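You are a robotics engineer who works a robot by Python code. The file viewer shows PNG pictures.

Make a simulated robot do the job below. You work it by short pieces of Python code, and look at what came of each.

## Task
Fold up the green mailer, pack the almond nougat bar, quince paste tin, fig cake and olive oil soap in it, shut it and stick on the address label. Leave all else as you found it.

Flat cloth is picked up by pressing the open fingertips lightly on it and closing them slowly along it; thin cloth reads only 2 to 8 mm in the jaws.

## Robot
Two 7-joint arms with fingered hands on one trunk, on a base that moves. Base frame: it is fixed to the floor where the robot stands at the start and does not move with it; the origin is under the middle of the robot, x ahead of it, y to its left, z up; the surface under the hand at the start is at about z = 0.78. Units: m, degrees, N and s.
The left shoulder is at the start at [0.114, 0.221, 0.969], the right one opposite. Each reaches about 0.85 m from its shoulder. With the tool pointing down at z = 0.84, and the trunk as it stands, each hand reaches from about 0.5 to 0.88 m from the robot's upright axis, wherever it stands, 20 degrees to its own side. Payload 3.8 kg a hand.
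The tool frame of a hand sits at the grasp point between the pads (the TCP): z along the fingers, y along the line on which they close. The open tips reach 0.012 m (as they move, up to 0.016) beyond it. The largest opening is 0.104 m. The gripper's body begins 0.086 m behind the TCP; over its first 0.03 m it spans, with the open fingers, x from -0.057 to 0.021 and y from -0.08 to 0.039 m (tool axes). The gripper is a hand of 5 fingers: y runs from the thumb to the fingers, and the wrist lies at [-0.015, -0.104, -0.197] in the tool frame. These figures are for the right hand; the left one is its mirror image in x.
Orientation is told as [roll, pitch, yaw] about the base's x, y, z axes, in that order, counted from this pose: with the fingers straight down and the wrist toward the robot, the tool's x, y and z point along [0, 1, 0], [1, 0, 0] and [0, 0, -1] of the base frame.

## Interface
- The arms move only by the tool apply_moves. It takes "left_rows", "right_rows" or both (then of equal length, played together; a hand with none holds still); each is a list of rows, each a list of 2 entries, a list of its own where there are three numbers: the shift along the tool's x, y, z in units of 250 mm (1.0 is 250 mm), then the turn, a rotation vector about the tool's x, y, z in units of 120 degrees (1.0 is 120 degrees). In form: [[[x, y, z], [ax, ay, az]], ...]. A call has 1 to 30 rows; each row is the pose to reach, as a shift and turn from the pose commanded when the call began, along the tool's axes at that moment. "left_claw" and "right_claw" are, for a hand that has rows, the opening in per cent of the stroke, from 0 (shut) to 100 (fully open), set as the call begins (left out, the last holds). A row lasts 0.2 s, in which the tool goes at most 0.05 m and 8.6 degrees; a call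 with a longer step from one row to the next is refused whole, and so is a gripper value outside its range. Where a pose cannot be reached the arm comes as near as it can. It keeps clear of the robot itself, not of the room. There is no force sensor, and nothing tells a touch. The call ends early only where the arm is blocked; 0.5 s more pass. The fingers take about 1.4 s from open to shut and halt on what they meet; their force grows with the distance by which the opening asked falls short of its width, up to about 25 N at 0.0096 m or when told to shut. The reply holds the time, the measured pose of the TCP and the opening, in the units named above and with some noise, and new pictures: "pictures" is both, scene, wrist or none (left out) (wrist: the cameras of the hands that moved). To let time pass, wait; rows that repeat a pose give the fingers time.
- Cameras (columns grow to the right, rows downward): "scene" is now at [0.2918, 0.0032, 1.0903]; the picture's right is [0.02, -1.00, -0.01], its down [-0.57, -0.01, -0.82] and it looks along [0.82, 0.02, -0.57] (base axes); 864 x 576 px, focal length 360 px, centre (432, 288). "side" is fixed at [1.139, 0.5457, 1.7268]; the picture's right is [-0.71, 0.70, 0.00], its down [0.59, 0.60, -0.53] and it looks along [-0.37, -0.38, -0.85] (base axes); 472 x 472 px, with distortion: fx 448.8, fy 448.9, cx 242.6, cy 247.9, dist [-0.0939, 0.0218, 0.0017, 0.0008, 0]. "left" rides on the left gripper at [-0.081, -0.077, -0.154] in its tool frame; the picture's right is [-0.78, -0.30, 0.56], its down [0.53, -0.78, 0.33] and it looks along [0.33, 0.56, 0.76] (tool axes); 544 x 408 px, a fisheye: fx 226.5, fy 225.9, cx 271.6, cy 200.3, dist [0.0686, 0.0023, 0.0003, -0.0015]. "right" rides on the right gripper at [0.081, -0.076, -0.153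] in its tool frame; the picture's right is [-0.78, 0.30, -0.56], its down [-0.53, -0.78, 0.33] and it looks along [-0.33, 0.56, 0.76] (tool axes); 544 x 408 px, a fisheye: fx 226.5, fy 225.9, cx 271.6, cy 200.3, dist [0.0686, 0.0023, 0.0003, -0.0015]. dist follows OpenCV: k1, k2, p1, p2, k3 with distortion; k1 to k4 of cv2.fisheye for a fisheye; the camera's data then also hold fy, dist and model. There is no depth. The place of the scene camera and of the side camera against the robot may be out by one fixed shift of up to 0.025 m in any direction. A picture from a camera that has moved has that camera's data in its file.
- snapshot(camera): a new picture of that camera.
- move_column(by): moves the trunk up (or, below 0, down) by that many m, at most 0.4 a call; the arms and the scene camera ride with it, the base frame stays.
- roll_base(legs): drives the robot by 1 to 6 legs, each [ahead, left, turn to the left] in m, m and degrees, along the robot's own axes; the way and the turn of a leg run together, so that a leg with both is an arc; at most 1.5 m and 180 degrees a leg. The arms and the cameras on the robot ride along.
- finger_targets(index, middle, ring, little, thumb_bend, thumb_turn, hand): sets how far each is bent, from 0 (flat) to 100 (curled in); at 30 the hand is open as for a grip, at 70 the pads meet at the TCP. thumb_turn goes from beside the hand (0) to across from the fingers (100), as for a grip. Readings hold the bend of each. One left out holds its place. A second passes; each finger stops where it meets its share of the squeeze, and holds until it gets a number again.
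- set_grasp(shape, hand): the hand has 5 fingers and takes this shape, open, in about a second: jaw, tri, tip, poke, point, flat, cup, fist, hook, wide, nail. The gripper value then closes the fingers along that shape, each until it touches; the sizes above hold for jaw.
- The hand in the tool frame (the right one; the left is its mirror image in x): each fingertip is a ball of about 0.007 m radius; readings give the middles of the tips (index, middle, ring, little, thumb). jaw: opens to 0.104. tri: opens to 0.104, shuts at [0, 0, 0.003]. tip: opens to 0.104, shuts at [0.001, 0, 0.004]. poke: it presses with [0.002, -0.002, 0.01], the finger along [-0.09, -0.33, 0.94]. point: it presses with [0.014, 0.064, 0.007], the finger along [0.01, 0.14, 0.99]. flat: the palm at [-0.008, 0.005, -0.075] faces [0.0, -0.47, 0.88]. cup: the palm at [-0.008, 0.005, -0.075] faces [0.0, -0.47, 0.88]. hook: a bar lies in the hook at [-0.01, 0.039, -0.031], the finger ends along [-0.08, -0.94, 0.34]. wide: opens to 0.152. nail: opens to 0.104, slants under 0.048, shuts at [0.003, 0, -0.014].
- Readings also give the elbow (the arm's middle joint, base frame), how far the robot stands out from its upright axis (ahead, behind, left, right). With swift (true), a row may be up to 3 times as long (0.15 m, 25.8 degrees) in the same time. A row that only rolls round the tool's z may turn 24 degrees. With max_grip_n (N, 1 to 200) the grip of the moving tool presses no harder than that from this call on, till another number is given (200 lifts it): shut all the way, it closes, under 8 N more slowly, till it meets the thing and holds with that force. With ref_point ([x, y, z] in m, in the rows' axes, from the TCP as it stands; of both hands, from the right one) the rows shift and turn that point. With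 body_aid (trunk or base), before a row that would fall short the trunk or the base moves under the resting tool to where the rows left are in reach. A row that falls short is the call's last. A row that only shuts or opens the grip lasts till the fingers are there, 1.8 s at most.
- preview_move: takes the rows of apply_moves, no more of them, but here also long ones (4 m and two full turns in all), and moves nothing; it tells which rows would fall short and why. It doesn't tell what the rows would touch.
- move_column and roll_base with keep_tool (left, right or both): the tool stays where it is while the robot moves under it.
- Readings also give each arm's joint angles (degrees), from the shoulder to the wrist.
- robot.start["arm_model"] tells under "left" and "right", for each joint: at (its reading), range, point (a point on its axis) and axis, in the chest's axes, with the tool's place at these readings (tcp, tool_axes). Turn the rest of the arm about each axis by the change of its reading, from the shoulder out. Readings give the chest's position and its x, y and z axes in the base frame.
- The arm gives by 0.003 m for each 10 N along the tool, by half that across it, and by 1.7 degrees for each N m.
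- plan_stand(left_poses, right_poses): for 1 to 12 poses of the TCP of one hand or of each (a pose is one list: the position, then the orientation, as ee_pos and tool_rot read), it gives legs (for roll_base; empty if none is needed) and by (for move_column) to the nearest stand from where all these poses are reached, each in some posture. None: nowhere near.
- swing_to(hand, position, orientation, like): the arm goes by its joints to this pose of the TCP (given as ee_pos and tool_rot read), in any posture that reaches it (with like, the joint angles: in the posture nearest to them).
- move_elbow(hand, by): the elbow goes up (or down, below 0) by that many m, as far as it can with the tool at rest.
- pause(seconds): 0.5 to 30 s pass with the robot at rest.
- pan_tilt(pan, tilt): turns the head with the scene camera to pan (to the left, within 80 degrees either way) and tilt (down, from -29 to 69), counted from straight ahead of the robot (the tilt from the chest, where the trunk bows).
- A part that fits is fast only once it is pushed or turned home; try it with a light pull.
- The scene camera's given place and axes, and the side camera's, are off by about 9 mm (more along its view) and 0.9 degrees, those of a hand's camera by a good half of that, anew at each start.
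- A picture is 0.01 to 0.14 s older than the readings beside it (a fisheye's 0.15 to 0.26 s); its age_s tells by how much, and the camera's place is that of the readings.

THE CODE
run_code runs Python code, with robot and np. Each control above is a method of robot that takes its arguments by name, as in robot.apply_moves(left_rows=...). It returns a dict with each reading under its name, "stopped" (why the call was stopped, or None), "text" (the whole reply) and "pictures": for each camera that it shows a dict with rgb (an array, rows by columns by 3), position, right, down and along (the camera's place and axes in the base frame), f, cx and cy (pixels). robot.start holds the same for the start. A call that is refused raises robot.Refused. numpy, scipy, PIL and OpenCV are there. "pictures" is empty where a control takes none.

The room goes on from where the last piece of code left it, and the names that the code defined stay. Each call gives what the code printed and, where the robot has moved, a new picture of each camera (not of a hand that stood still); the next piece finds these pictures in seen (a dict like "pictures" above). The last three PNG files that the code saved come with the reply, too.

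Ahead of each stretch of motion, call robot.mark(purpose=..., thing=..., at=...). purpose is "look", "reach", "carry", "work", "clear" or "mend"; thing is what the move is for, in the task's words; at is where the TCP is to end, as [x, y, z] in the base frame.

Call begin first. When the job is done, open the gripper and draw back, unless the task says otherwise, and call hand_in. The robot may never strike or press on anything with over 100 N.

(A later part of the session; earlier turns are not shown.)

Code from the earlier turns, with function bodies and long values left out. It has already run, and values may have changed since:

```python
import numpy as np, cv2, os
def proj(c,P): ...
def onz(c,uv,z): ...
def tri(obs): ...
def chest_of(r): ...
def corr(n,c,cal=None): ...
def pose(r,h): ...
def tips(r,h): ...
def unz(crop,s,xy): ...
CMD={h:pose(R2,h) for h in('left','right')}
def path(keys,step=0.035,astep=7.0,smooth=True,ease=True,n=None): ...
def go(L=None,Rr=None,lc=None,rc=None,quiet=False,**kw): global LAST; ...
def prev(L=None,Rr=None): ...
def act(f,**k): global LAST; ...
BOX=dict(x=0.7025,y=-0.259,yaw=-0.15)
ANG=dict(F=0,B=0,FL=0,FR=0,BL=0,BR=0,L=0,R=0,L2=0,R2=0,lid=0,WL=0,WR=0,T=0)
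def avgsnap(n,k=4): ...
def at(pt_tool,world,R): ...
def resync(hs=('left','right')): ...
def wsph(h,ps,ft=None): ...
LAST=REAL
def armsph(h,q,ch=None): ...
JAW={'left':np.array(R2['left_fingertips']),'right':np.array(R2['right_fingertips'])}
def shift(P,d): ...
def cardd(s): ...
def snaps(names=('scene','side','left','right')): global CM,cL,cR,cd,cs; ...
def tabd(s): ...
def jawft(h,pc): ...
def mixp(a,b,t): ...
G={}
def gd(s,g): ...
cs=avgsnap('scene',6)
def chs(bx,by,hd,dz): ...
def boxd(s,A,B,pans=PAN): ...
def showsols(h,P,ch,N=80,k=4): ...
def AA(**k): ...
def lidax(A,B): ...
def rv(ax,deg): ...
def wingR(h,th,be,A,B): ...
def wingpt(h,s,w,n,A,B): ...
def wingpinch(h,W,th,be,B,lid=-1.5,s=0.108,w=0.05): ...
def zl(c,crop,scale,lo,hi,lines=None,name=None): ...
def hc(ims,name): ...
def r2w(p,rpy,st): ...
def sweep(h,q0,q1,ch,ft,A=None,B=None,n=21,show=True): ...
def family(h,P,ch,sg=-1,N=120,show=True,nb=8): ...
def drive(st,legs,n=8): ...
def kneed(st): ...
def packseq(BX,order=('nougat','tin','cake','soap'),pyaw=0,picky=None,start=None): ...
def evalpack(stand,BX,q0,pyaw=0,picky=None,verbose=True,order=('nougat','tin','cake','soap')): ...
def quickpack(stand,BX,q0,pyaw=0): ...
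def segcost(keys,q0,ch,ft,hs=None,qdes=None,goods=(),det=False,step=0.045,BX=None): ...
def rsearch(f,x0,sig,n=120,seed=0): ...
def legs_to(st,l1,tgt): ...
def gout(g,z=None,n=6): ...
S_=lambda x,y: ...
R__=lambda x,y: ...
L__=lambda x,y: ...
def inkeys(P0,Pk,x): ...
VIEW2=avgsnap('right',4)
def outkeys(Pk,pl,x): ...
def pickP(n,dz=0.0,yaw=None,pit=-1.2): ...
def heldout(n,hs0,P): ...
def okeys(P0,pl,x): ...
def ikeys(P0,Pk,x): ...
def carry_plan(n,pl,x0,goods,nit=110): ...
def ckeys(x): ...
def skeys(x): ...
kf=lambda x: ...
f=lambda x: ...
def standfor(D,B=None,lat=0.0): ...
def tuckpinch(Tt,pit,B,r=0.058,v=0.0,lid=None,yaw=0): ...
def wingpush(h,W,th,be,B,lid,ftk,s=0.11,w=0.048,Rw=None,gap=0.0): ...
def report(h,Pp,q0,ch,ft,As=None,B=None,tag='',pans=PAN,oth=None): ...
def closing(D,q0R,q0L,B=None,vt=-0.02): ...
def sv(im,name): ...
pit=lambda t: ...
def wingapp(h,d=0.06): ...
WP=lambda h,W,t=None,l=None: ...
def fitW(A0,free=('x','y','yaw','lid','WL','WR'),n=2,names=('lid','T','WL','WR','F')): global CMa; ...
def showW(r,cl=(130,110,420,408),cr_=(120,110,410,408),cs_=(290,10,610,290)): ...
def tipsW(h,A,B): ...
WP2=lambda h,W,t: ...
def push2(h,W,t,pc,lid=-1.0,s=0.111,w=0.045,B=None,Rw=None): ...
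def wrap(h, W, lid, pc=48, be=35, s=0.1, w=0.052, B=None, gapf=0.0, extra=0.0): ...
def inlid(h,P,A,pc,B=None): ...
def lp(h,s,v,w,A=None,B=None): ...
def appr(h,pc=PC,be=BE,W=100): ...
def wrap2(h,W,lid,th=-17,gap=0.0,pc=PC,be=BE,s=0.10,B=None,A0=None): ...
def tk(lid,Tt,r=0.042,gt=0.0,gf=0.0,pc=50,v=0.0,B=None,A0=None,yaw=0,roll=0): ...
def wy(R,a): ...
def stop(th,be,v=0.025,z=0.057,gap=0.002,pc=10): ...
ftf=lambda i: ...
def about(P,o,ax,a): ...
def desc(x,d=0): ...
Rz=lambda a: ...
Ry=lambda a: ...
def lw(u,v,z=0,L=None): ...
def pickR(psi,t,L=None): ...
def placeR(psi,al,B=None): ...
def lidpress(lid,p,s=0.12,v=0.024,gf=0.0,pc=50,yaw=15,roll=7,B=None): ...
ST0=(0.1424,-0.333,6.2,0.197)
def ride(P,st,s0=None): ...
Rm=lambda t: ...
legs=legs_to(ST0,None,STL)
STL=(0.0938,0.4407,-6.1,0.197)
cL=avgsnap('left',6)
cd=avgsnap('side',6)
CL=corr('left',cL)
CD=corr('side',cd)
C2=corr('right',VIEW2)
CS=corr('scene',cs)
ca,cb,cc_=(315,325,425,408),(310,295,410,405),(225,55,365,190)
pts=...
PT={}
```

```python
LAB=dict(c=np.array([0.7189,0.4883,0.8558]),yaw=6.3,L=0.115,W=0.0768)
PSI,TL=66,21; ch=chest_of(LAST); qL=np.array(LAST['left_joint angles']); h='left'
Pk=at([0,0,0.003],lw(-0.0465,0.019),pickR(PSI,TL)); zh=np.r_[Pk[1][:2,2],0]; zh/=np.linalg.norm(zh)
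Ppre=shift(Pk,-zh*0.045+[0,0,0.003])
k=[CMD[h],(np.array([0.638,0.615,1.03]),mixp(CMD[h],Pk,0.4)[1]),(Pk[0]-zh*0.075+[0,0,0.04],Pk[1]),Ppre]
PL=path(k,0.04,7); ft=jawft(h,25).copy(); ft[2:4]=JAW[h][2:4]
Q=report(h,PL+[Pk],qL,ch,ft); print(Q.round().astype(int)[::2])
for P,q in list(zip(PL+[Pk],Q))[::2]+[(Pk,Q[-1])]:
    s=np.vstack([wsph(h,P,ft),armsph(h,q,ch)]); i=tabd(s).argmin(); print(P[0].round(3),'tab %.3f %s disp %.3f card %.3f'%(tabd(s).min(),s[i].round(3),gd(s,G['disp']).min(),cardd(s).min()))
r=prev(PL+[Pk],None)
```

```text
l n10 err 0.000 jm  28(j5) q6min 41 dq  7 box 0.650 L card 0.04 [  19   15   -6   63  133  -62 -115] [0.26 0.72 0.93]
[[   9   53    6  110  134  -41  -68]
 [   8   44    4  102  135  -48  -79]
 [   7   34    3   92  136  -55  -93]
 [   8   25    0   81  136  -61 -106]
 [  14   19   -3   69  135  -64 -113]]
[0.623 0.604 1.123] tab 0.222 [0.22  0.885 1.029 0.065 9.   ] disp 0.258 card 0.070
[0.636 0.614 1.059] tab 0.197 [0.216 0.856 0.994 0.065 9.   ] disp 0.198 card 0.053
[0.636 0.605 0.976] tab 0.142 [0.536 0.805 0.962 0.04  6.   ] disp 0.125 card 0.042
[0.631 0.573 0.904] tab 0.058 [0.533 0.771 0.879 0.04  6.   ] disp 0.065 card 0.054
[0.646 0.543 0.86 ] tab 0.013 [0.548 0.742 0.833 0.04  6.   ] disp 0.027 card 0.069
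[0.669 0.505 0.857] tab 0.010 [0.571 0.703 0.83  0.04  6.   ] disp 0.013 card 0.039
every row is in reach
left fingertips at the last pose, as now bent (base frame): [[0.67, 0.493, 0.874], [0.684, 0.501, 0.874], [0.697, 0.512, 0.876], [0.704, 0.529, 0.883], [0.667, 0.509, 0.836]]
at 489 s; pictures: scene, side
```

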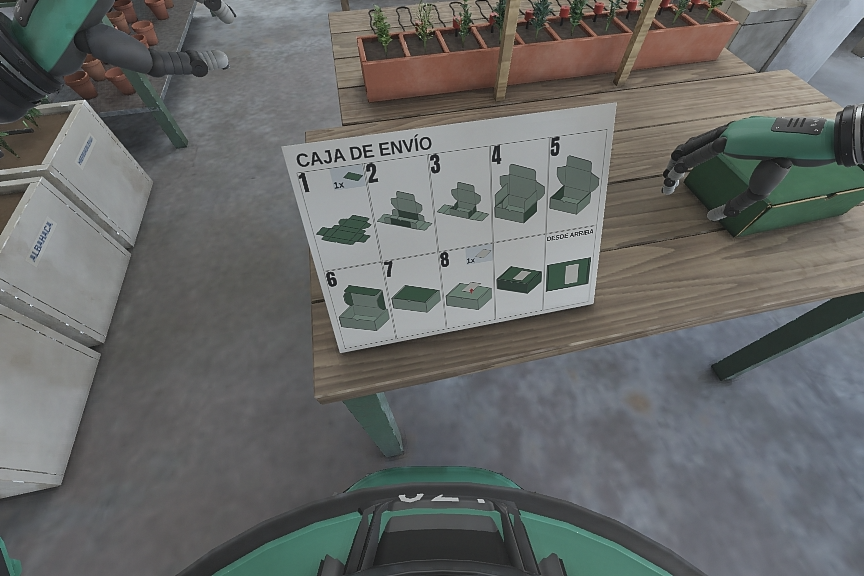

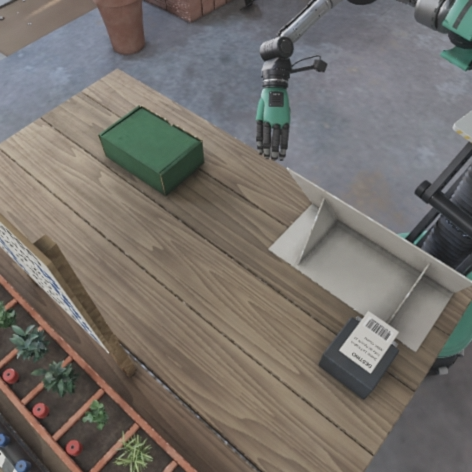

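```python
TL=16
Pk=at([0,0,0.003],lw(-0.0465,0.019),pickR(PSI,TL)); Ppre=shift(Pk,-zh*0.042+[0,0,0.002])
k=[CMD[h],(np.array([0.638,0.615,1.03]),mixp(CMD[h],Pk,0.4)[1]),(Pk[0]-zh*0.07+[0,0,0.04],Pk[1]),Ppre]
PL=path(k,0.04,7); Q=report(h,PL+[Pk],qL,ch,ft)
s=np.vstack([wsph(h,Pk,ft),armsph(h,Q[-1],ch)]); ye=0.5848+(s[:,0]-0.3682)*0.1083; d=np.hypot(np.maximum(s[:,1]-ye,0),np.maximum(s[:,2]-0.7835,0))-s[:,3]; print('table',d.min(),s[d.argmin()].round(3))
assert d.min()>0.008
robot.mark(purpose='reach',thing='address label',at=[float(x) for x in Pk[0]])
act(robot.set_grasp,shape='tri',hand='left'); print(LAST['left_fingertips'])
go(PL,None,lc=24); print(LAST['left_fingertips'])
cL=avgsnap('left',4); cd=avgsnap('side',4)
LC=lambda L=None:[lw(a*0.0575,b*0.0384,0,L) for a,b in((-1,1),(-1,-1),(1,-1),(1,1))]
sv(zl(cL,(200,170,400,340),5.5,10,230,[(np.array(LC()),(255,0,0))]),'a.png'); sv(zl(cd,(310,270,472,432),6,10,230),'b.png')
print(proj(corr('left',cL),np.array(LC())).round(1))
```

```text
l n10 err 0.000 jm  26(j5) q6min 41 dq  8 box 0.651 L card 0.04 [  21   13   -4   57  136  -68 -120] [0.27 0.71 0.93]
table 0.02149977662239826 [0.501 0.618 0.822 0.021 7.   ]
[[-0.0075, 0.0568, 0.0027], [0.009, 0.0583, 0.0045], [0.0252, -0.0075, -0.0522], [0.0366, -0.0078, -0.0565], [-0.0002, -0.0583, 0.0019]]
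NOTE ["left joints allow a turn about the tool's z of: [80.0, -100.0]"]
left [0.6452 0.5403 0.8569] [-0.1, -74.0, -59.4] err mm [-2.8 -0.5 -1.7] 0.2deg w 0.0243 tri q [  15.   16.   -2.   63.  138.  -69. -118.]
right [0.5353 0.0433 0.9588] [0.0, -10.2, 44.2] err mm [-0.5 -0.2 -0.5] 0.1deg w 0.0519 jaw q [ 69.  86. -74. 100. 124. -46. -54.]
t 492.8 stopped None
[[-0.0094, 0.0186, 0.0039], [0.0089, 0.0195, 0.004], [0.0249, -0.007, -0.0551], [0.0368, -0.008, -0.0619], [0.0005, -0.0204, 0.0025]]
[[282.9 243.7]
 [327.1 227.2]
 [276.  260. ]
 [234.9 276.2]]
at 493 s; pictures: scene, left, side, a.png, b.png
```

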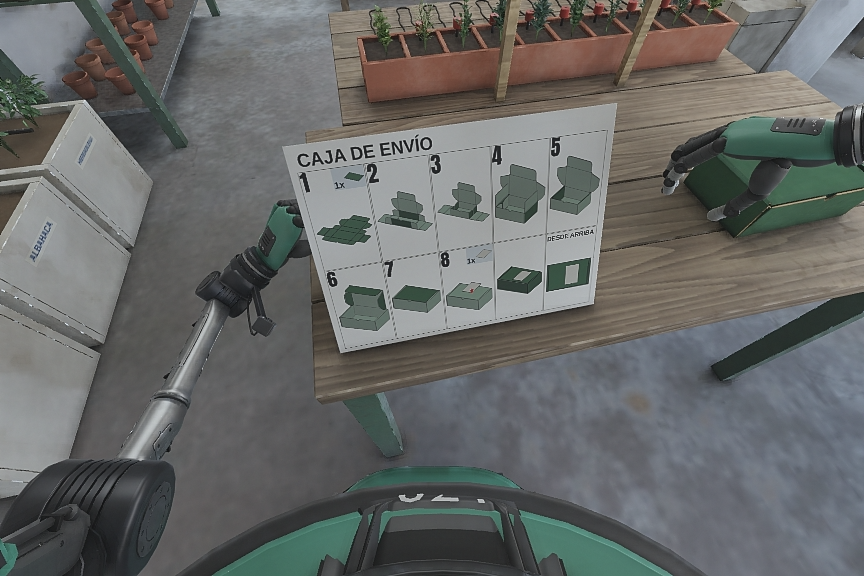

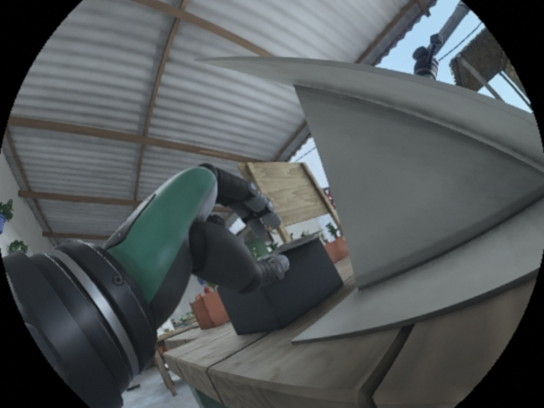

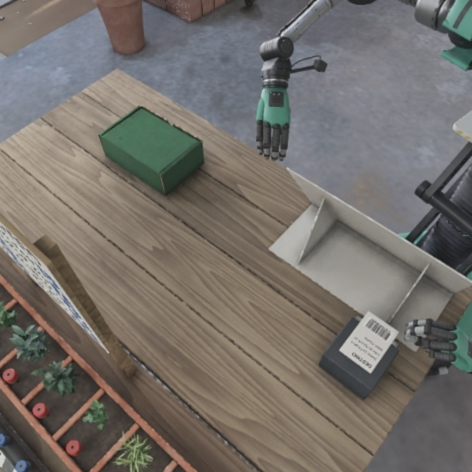

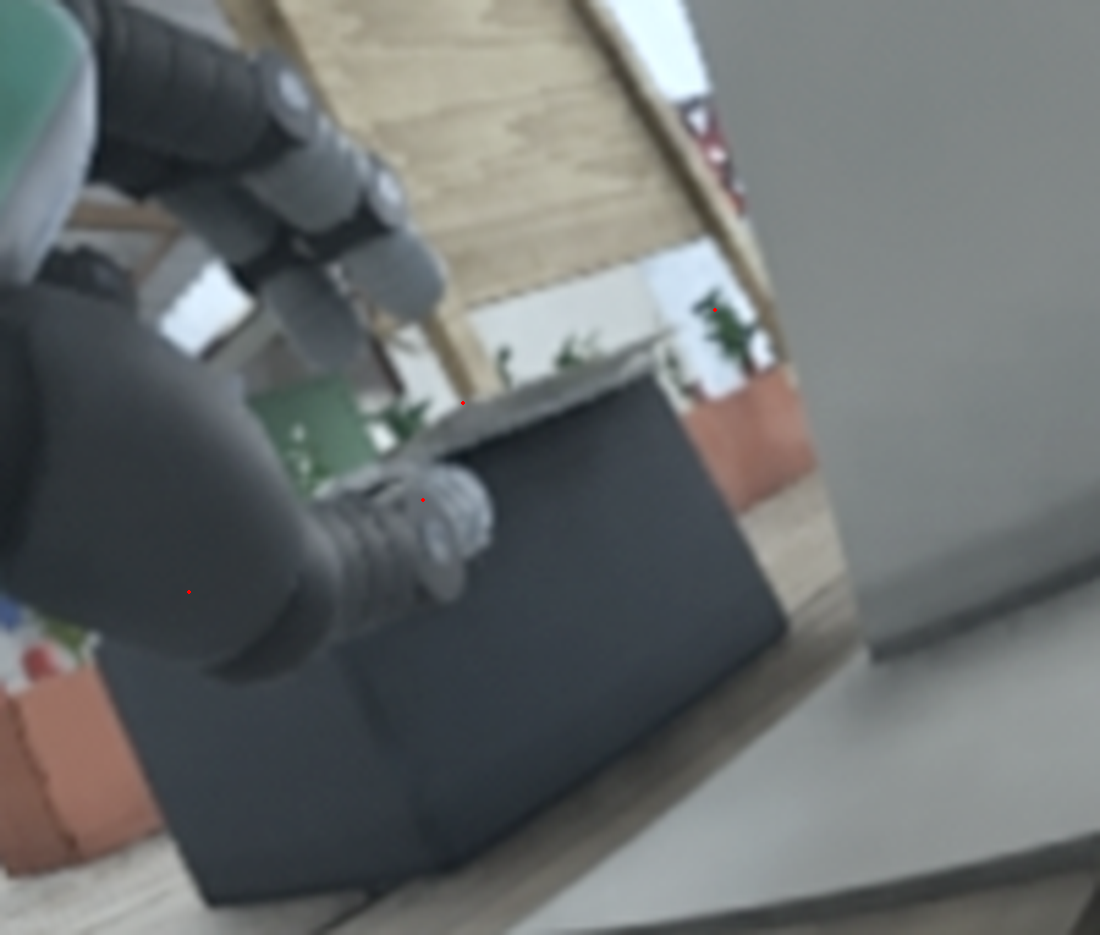

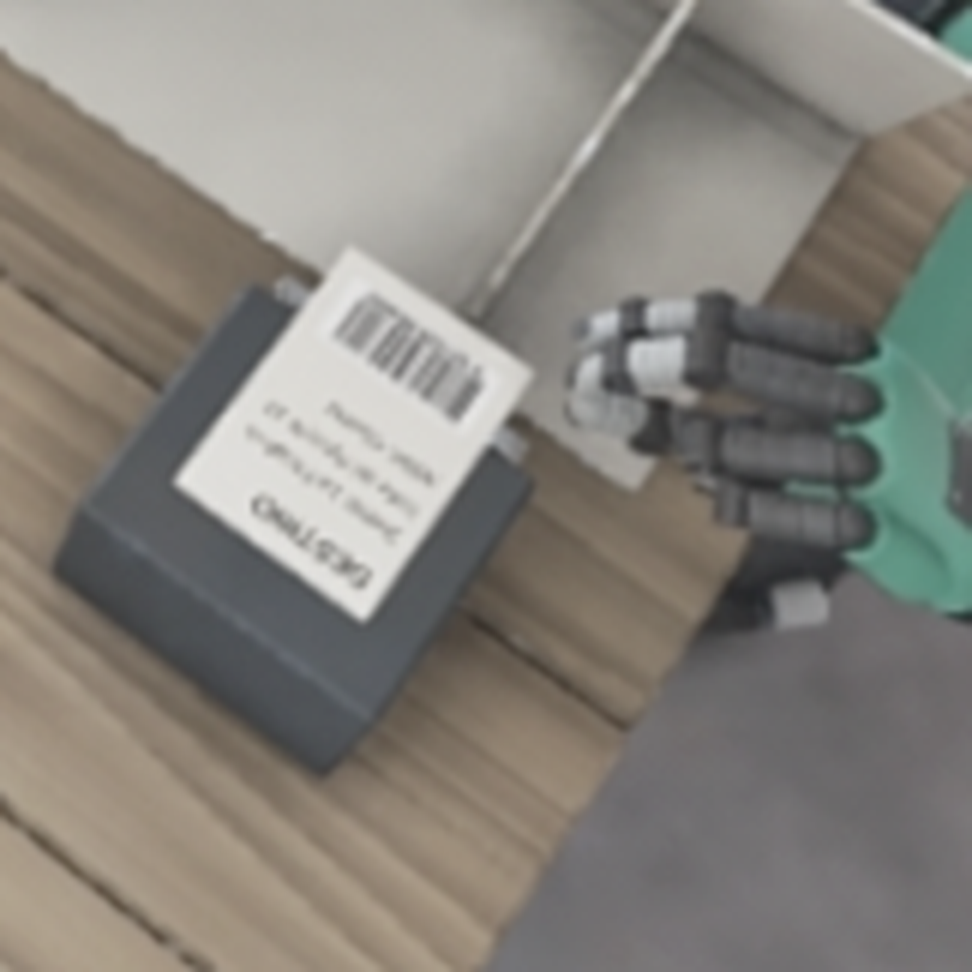

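```python
tp=tips(LAST,'left'); print((Rz(-LAB['yaw'])@(tp-LAB['c']).T).T.round(4))
bar=np.array([lw(-0.0304,v,-0.002) for v in(-0.049,0.049)])
edge=np.array([lw(-0.0575,v) for v in np.linspace(-0.0384,0.0384,9)]+[lw(u,0.0384) for u in np.linspace(-0.0575,0.0575,9)])
db=np.array([lw(u,v,z) for u in(-0.0235,0.0845) for v in(-0.0585,0.0585) for z in(-0.0753,-0.001)])
sv(zl(corr('left',cL),(225,195,365,345),7,10,230,[(edge,(255,0,0)),(bar,(0,0,255)),(db,(255,255,0)),(tp,(0,255,0))]),'a.png')
sv(zl(corr('side',cd),(340,295,450,375),10,10,230,[(edge,(255,0,0)),(bar,(0,0,255)),(tp,(0,255,0))]),'b.png')
```

```text
[[-0.0725  0.0478  0.0179]
 [-0.0556  0.055   0.0187]
 [-0.0673  0.1201  0.0095]
 [-0.0593  0.1311  0.0105]
 [-0.0684  0.0629 -0.0192]]
at 493 s; pictures: a.png, b.png
```

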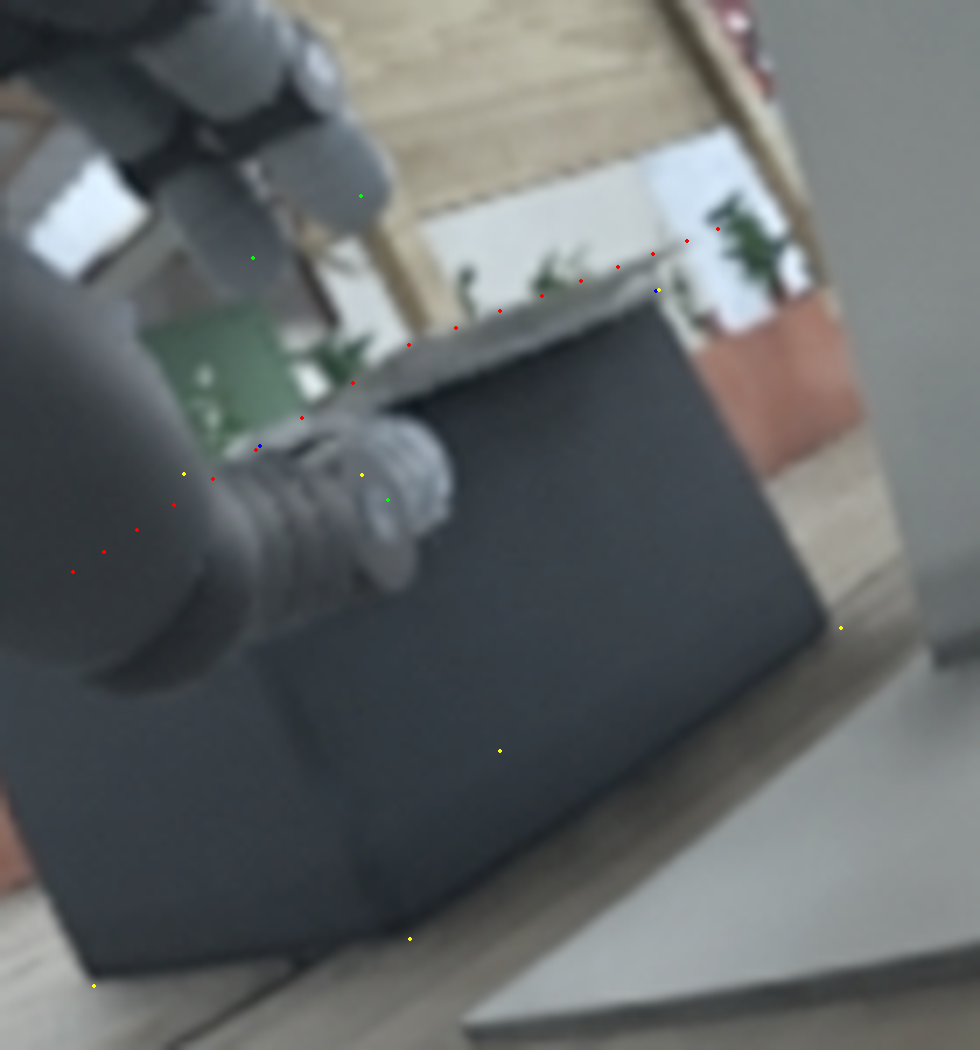

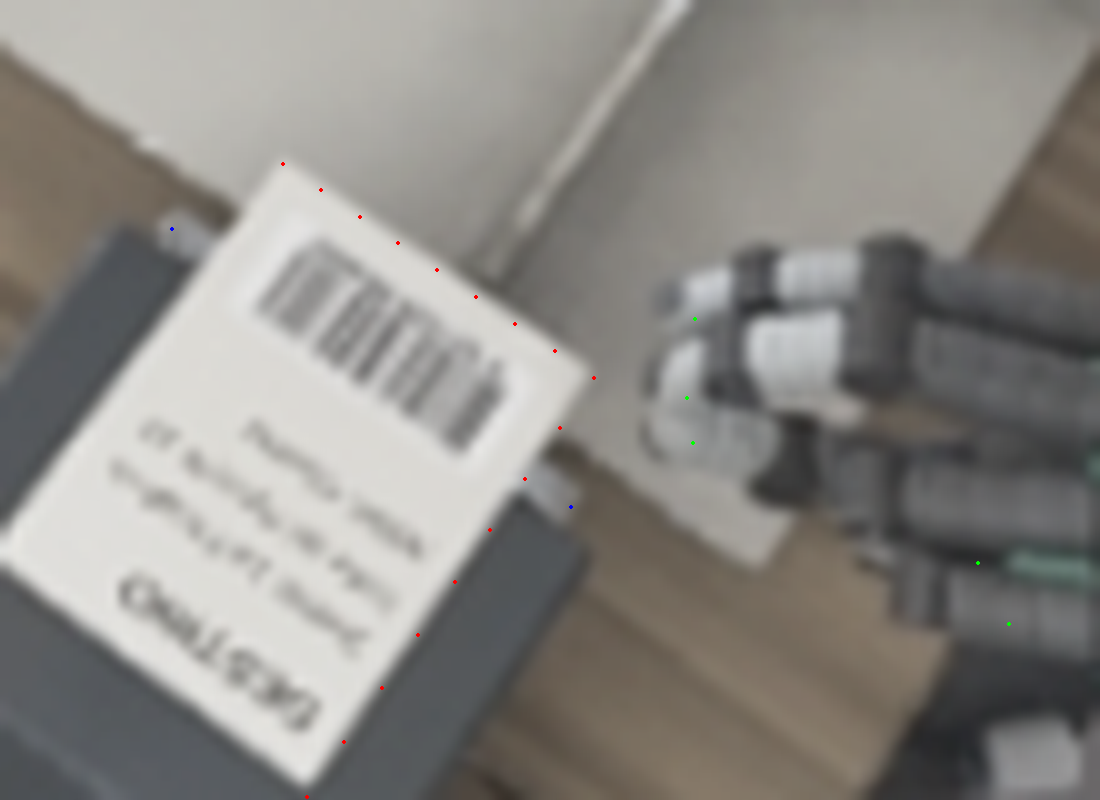

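```python
Pk=shift(at([0,0,0.003],lw(-0.0438,0.019),pickR(PSI,TL)),[0.0015,0,0.001])
PL=path([CMD['left'],Pk],0.012,5,n=4)
go(PL,None)
tp=tips(LAST,'left'); tl=(Rz(-LAB['yaw'])@(tp-LAB['c']).T).T; print(tl.round(4))
ok=abs(tl[4,0]+0.046)<0.003 and abs((tl[4,2]+(tl[0,2]+tl[1,2])/2)/2)<0.0025
print(ok)
if ok:
    go([Pk],None,lc=0,max_grip_n=8)
    tp=tips(LAST,'left'); print((Rz(-LAB['yaw'])@(tp-LAB['c']).T).T.round(4)); print(LAST['left_fingertips'])
cL=avgsnap('left',4); cd=avgsnap('side',4)
sv(zl(corr('left',cL),(205,175,375,345),6,10,230,[(edge,(255,0,0)),(bar,(0,0,255)),(db,(255,255,0))]),'a.png')
sv(zl(corr('side',cd),(315,295,450,400),8,10,230,[(edge,(255,0,0)),(bar,(0,0,255)),(tp,(0,255,0))]),'b.png')
```

```text
NOTE ["left joints allow a turn about the tool's z of: [80.0, -100.0]"]
left [0.6726 0.5036 0.8569] [-0.1, -74.0, -59.4] err mm [-0.7 -1.3 -0.7] 0.2deg w 0.0243 tri q [  22.   12.   -4.   56.  135.  -68. -120.]
right [0.5353 0.0434 0.9589] [0.0, -10.2, 44.2] err mm [-0.5 -0.1 -0.4] 0.1deg w 0.0519 jaw q [ 69.  86. -74. 100. 124. -46. -54.]
t 494.1 stopped None
[[-0.0493  0.0083  0.0179]
 [-0.0324  0.0155  0.0187]
 [-0.0441  0.0806  0.0095]
 [-0.0361  0.0917  0.0105]
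 [-0.0452  0.0234 -0.0192]]
True
NOTE ["left joints allow a turn about the tool's z of: [80.0, -100.0]"]
left [0.6727 0.5034 0.8569] [0.0, -74.0, -59.5] err mm [-0.6 -1.5 -0.7] 0.2deg w 0.0 tri q [  22.   12.   -4.   56.  135.  -68. -120.]
right [0.5354 0.0432 0.9587] [0.0, -10.2, 44.2] err mm [-0.4 -0.3 -0.6] 0.1deg w 0.0519 jaw q [ 69.  86. -74. 100. 124. -46. -54.]
t 495.6 stopped None
[[-0.0507  0.0108  0.0058]
 [-0.0335  0.0187  0.0046]
 [-0.0441  0.081   0.0096]
 [-0.0372  0.0921  0.0112]
 [-0.0444  0.0198 -0.0066]]
[[-0.0097, 0.0061, 0.0043], [0.0092, 0.0049, 0.0045], [0.0251, -0.0071, -0.0557], [0.036, -0.0076, -0.0631], [-0.0002, -0.0074, 0.0023]]
at 496 s; pictures: scene, left, side, a.png, b.png
```

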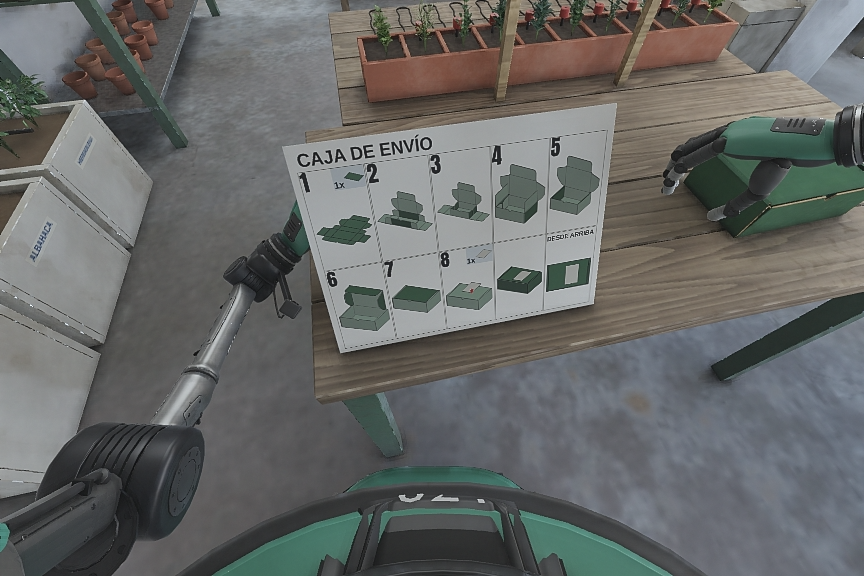

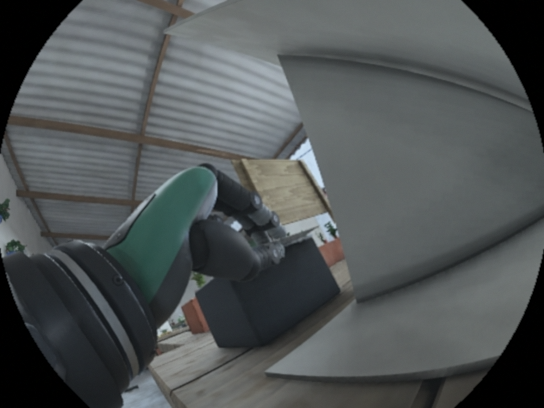

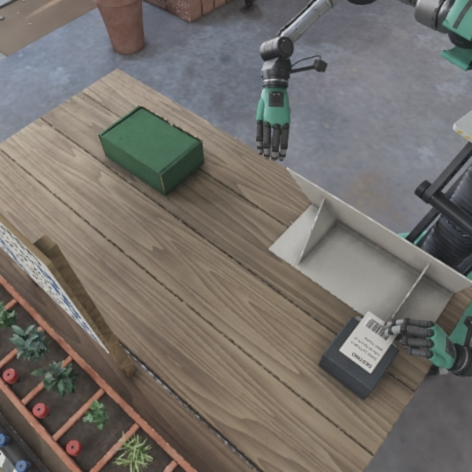

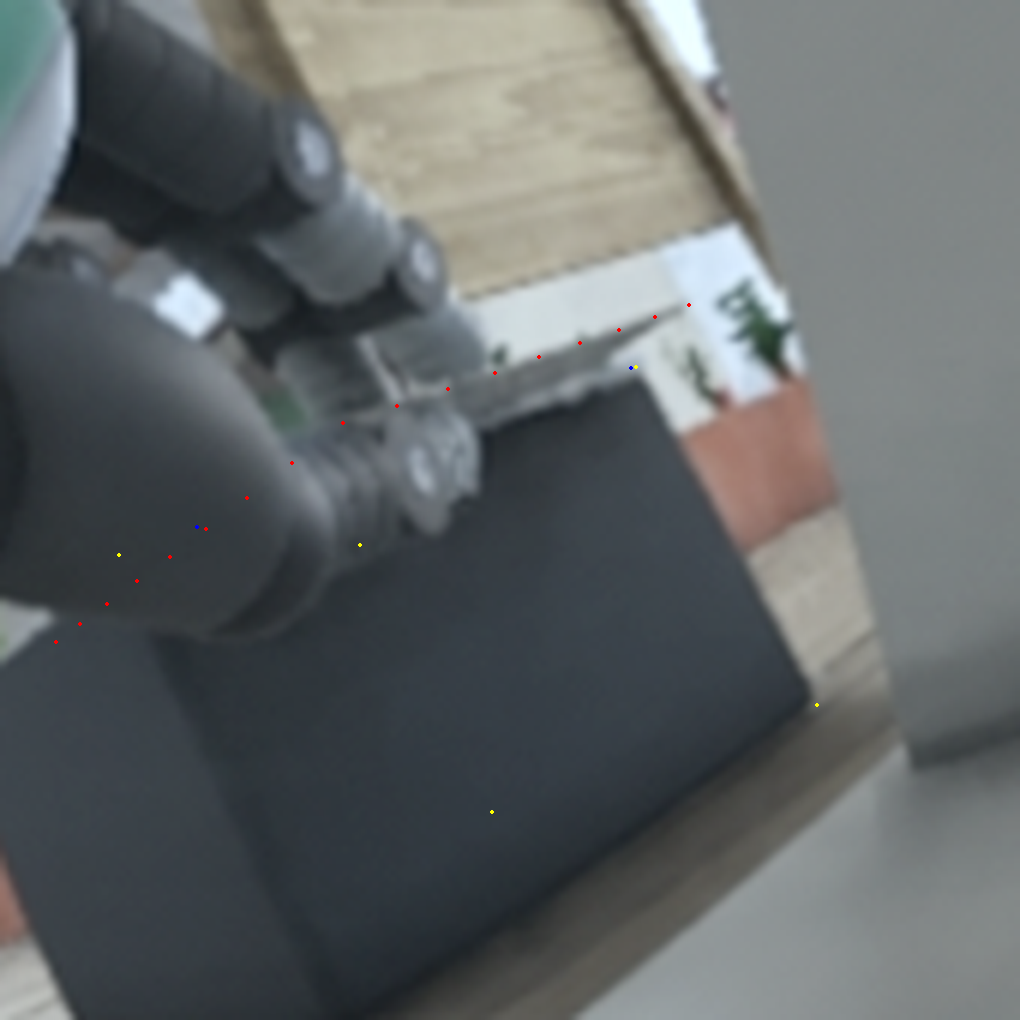

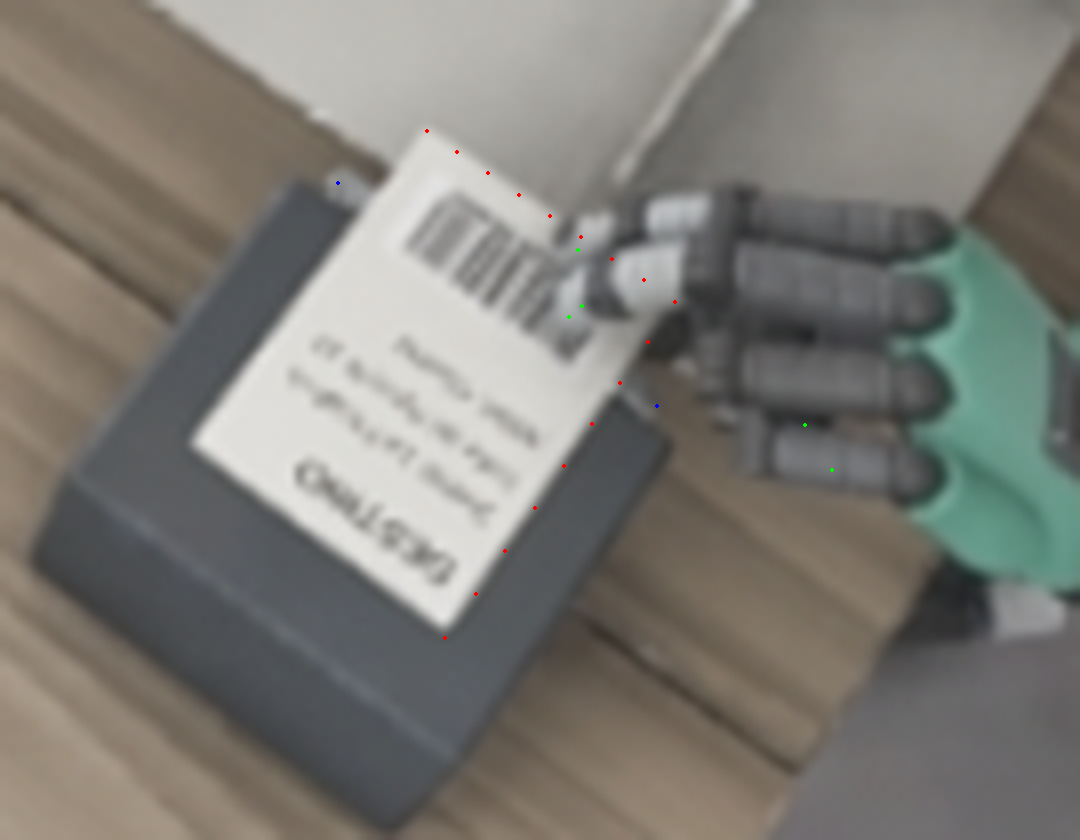

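```python
eu=Rz(LAB['yaw'])@np.array([1.,0,0]); evl=Rz(LAB['yaw'])@np.array([0,1.,0])
PL=[shift(Pk,-eu*a+[0,0,b]) for a,b in((0.002,0.002),(0.005,0.005),(0.009,0.009),(0.013,0.014))]
robot.mark(purpose='carry',thing='address label (peel it off the dispenser)',at=[float(x) for x in PL[-1][0]])
go(PL,None,max_grip_n=12); print(LAST['left_fingertips'])
cL=avgsnap('left',4); cd=avgsnap('side',4); tp=tips(LAST,'left')
sv(zl(corr('left',cL),(195,185,365,355),6,10,230,[(edge,(255,0,0)),(bar,(0,0,255)),(db,(255,255,0))]),'a.png')
sv(zl(corr('side',cd),(315,285,450,400),8,10,230,[(edge,(255,0,0)),(bar,(0,0,255)),(tp,(0,255,0))]),'b.png')
```

```text
NOTE ["left joints allow a turn about the tool's z of: [90.0, -100.0]"]
left [0.6603 0.5028 0.8711] [0.0, -74.0, -59.5] err mm [-0.1 -0.6 -0.5] 0.2deg w 0.0 tri q [  17.   13.   -3.   65.  135.  -65. -117.]
right [0.5353 0.0433 0.9588] [0.0, -10.2, 44.2] err mm [-0.5 -0.2 -0.5] 0.1deg w 0.0519 jaw q [ 69.  86. -74. 100. 124. -46. -54.]
t 496.9 stopped None
[[-0.0073, 0.0052, 0.003], [0.0086, 0.0043, 0.0036], [0.0248, -0.0064, -0.0648], [0.0374, -0.0063, -0.0706], [0.0003, -0.0061, 0.0013]]
at 497 s; pictures: scene, left, side, a.png, b.png
```

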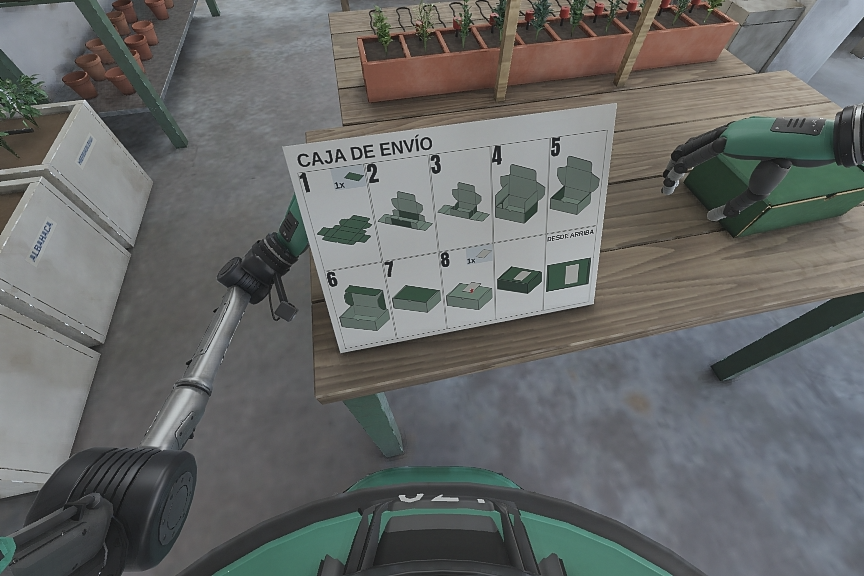

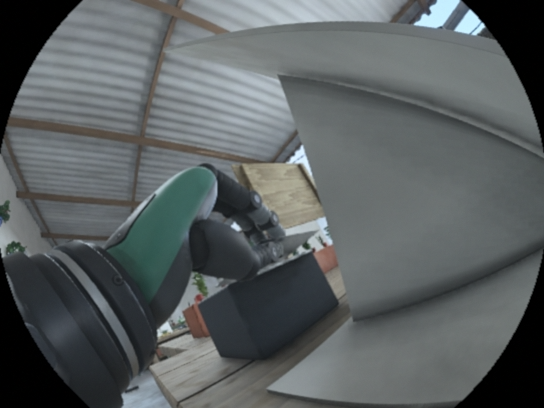

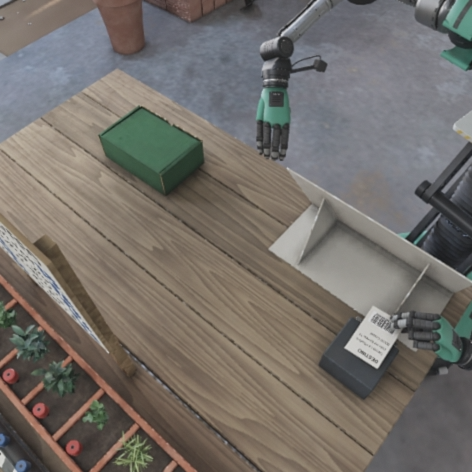

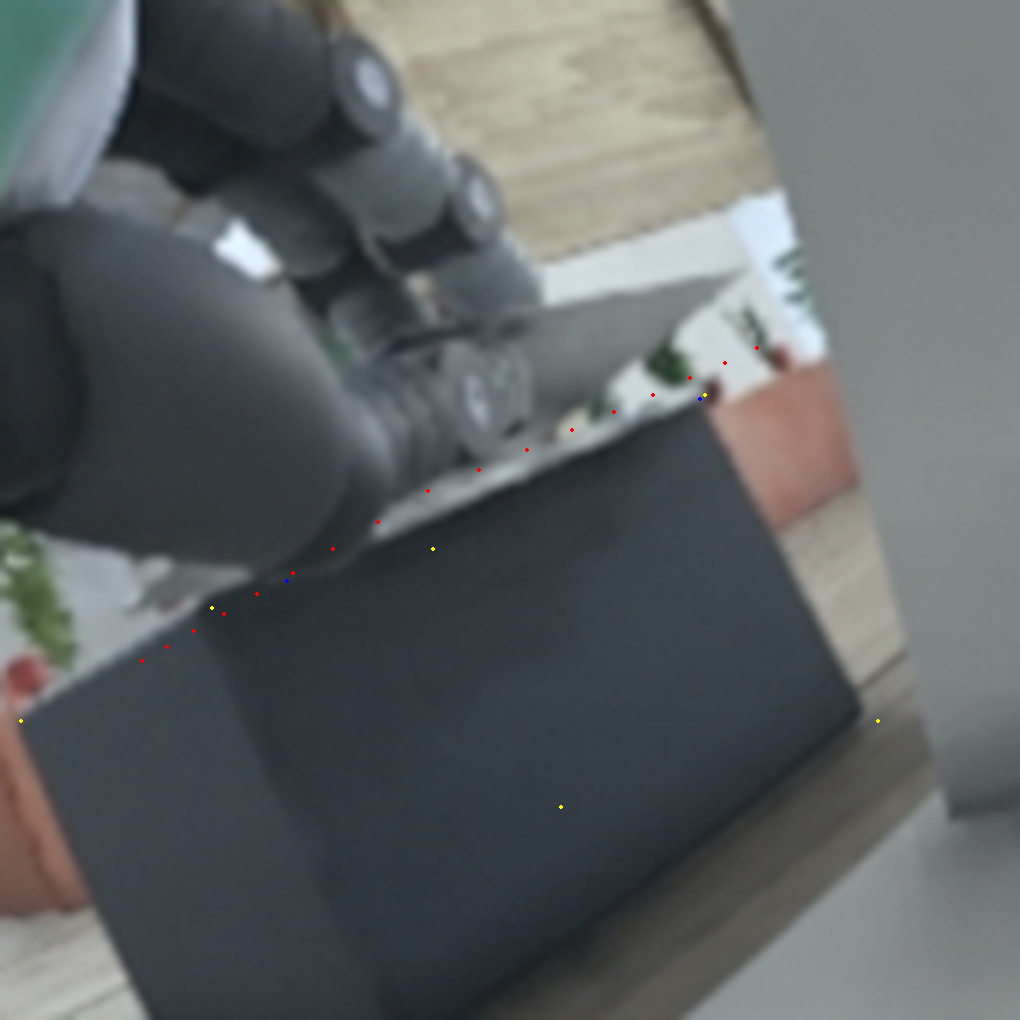

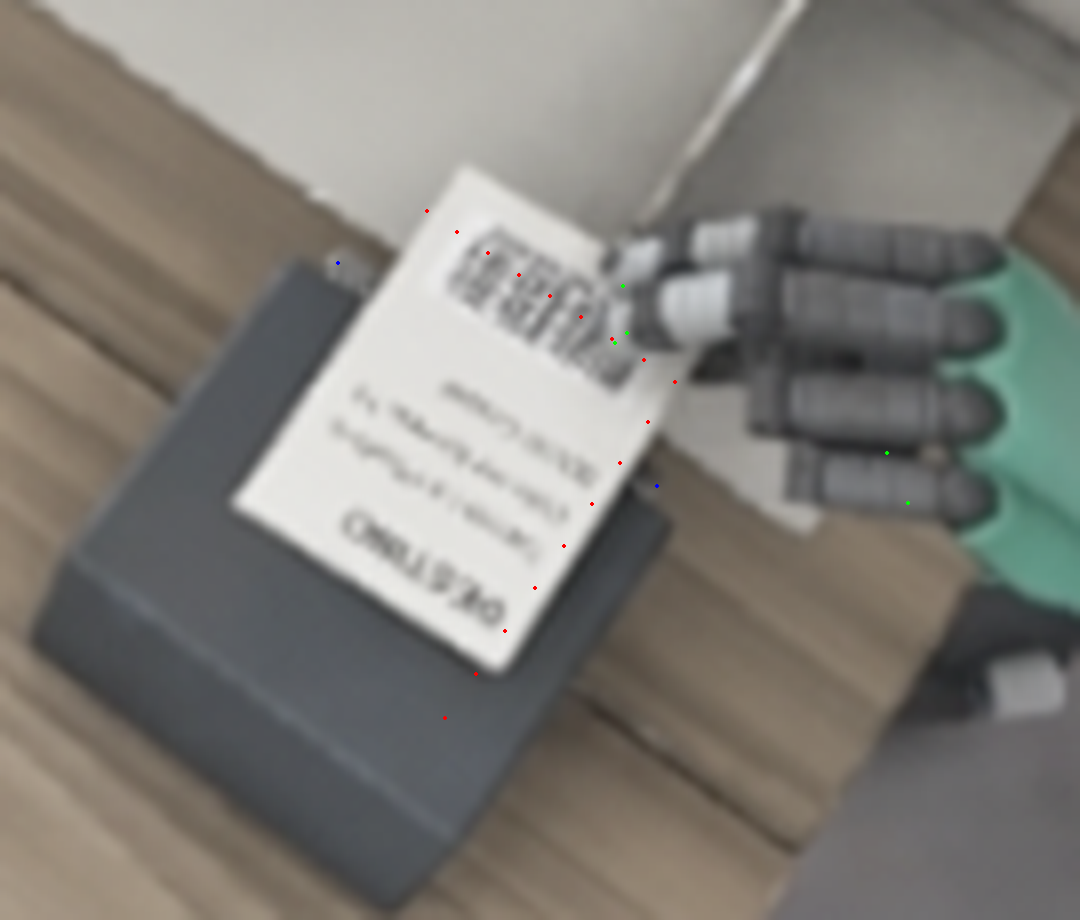

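```python
ps=np.radians(PSI); lT=np.array([np.sin(ps),0,np.cos(ps)]); mT=np.array([np.cos(ps),0,-np.sin(ps)]); cT=np.array([0,-0.0005,0.003])+0.044*lT-0.018*mT
def labsph(P,n=5): return np.array([[*(P[0]+P[1]@(cT+a*0.0575*lT+b*0.0384*mT)),0.002,0] for a in np.linspace(-1,1,n) for b in np.linspace(-1,1,n)])
h='left'; ch=chest_of(LAST); qL=np.array(LAST['left_joint angles'])
PT2=(np.array([0.635,0.585,1.15]),pickR(PSI,26)); Rm=lambda t:mixp(CMD[h],PT2,t)[1]
k=[CMD[h],(CMD[h][0]+[0,0.008,0.035],Rm(0.05)),(np.array([0.668,0.565,1.01]),Rm(0.5)),PT2]
PL=path(k,0.036,7); Q=report(h,PL,qL,ch,None); print(Q.round().astype(int)[::2])
for P,q in zip(PL,Q):
    s=np.vstack([wsph(h,P),armsph(h,q,ch)]); l=labsph(P); print(P[0].round(3),'card %.3f  label: card %.3f disp %.3f'%(cardd(s).min(),cardd(l).min(),gd(l,G['disp']).min()))
STB=(0.135,-0.345,7.7,0.197); legs=legs_to(STL,None,STB); print(legs); qR=np.array(LAST['right_joint angles'])
for st in drive(STL,legs,10):
    o=[]
    for hh,q,P in(('left',Q[-1],PT2),('right',qR,CMD['right'])):
        s=np.vstack([wsph(hh,ride(P,st,STL)),armsph(hh,q,chs(*st))]); o+=[cardd(s).min(),boxd(s,ANG,BOX)[0]]
    print(np.round(st[:3],2),np.round(o,3),'label %.3f'%cardd(labsph(ride(PT2,st,STL))).min(),'knee %.3f'%kneed(st))
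```

```text
l n10 err 0.000 jm  30(j5) q6min 40 dq  6 box 0.660 L card 0.03 [ 16  49   2 109 130 -40 -64] [0.24 0.87 1.02]
[[  16   15   -3   70  134  -62 -113]
 [  14   20   -3   81  133  -56 -103]
 [  15   29   -2   89  133  -52  -91]
 [  16   38   -1   99  131  -46  -79]
 [  16   46    1  106  131  -41  -68]]
[0.66  0.508 0.894] card 0.035  label: card 0.114 disp 0.009
[0.661 0.515 0.917] card 0.042  label: card 0.102 disp 0.031
[0.663 0.53  0.944] card 0.038  label: card 0.092 disp 0.056
[0.666 0.549 0.974] card 0.033  label: card 0.081 disp 0.084
[0.668 0.564 1.007] card 0.046  label: card 0.068 disp 0.115
[0.666 0.572 1.041] card 0.048  label: card 0.061 disp 0.147
[0.66  0.578 1.074] card 0.059  label: card 0.056 disp 0.178
[0.652 0.582 1.103] card 0.075  label: card 0.062 disp 0.205
[0.643 0.584 1.128] card 0.090  label: card 0.076 disp 0.229
[0.635 0.585 1.15 ] card 0.106  label: card 0.092 disp 0.250
[[0.0303, -0.7881, 13.8]]
[ 0.09  0.44 -6.1 ] [0.106 0.792 0.069 0.225] label 0.092 knee 0.136
[ 0.09  0.36 -4.72] [0.1   0.733 0.133 0.167] label 0.087 knee 0.150
[ 0.09  0.28 -3.34] [0.086 0.674 0.198 0.119] label 0.085 knee 0.163
[ 0.09  0.2  -1.96] [0.089 0.615 0.265 0.095] label 0.083 knee 0.173
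[ 0.09  0.13 -0.58] [0.093 0.558 0.331 0.087] label 0.080 knee 0.182
[0.09 0.05 0.8 ] [0.093 0.503 0.398 0.086] label 0.078 knee 0.189
[ 0.1  -0.03  2.18] [0.093 0.45  0.464 0.086] label 0.077 knee 0.195
[ 0.1  -0.11  3.56] [0.097 0.4   0.531 0.086] label 0.096 knee 0.198
[ 0.11 -0.19  4.94] [0.115 0.355 0.598 0.094] label 0.120 knee 0.200
[ 0.12 -0.27  6.32] [0.12  0.316 0.664 0.133] label 0.160 knee 0.194
[ 0.14 -0.35  7.7 ] [0.145 0.288 0.731 0.188] label 0.210 knee 0.185
at 497 s; pictures: none, as the robot has not moved
```

```python
robot.mark(purpose='carry',thing='address label',at=[float(x) for x in PT2[0]])
go(PL,None); print(LAST['left_fingertips'])
cs=avgsnap('scene',4); cL=avgsnap('left',4); cd=avgsnap('side',4); Pm=pose(LAST,'left')
LCt=lambda: np.array([cT+a*0.0575*lT+b*0.0384*mT for a,b in((-1,1),(-1,-1),(1,-1),(1,1))])
W4=Pm[0]+LCt()@Pm[1].T
for n,c in(('scene',cs),('left',cL),('side',cd)): print(n,proj(corr(n,c),W4).round(0).tolist())
sv(zl(corr('left',cL),(195,185,365,355),6,10,230,[(W4,(255,0,0))]),'a.png')
sv(zl(corr('scene',cs),(130,0,350,130),5,10,230,[(W4,(255,0,0))]),'b.png')
sv(zl(corr('side',cd),(370,180,472,340),6,10,230,[(W4,(255,0,0))]),'c.png')
```

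```text
NOTE ["left joints allow a turn about the tool's z of: [150.0, -40.0]"]
left [0.6341 0.5857 1.1518] [-0.4, -64.3, -59.3] err mm [-0.9  0.7  1.8] 0.3deg w 0.0 tri q [ 16.  50.   2. 110. 132. -39. -64.]
right [0.5353 0.0432 0.9588] [0.0, -10.2, 44.2] err mm [-0.5 -0.3 -0.5] 0.1deg w 0.0519 jaw q [ 69.  87. -74. 100. 124. -47. -54.]
t 499.4 stopped None
[[-0.0073, 0.0052, 0.003], [0.0086, 0.0043, 0.0036], [0.026, -0.0045, -0.0652], [0.037, -0.0045, -0.0703], [0.0003, -0.0061, 0.0031]]
scene [[205.0, 18.0], [293.0, 47.0], [294.0, 22.0], [222.0, -3.0]]
left [[261.0, 238.0], [326.0, 237.0], [271.0, 281.0], [217.0, 287.0]]
side [[515.0, 274.0], [465.0, 258.0], [431.0, 315.0], [481.0, 336.0]]
at 499 s; pictures: scene, left, side, a.png, b.png, c.png
```

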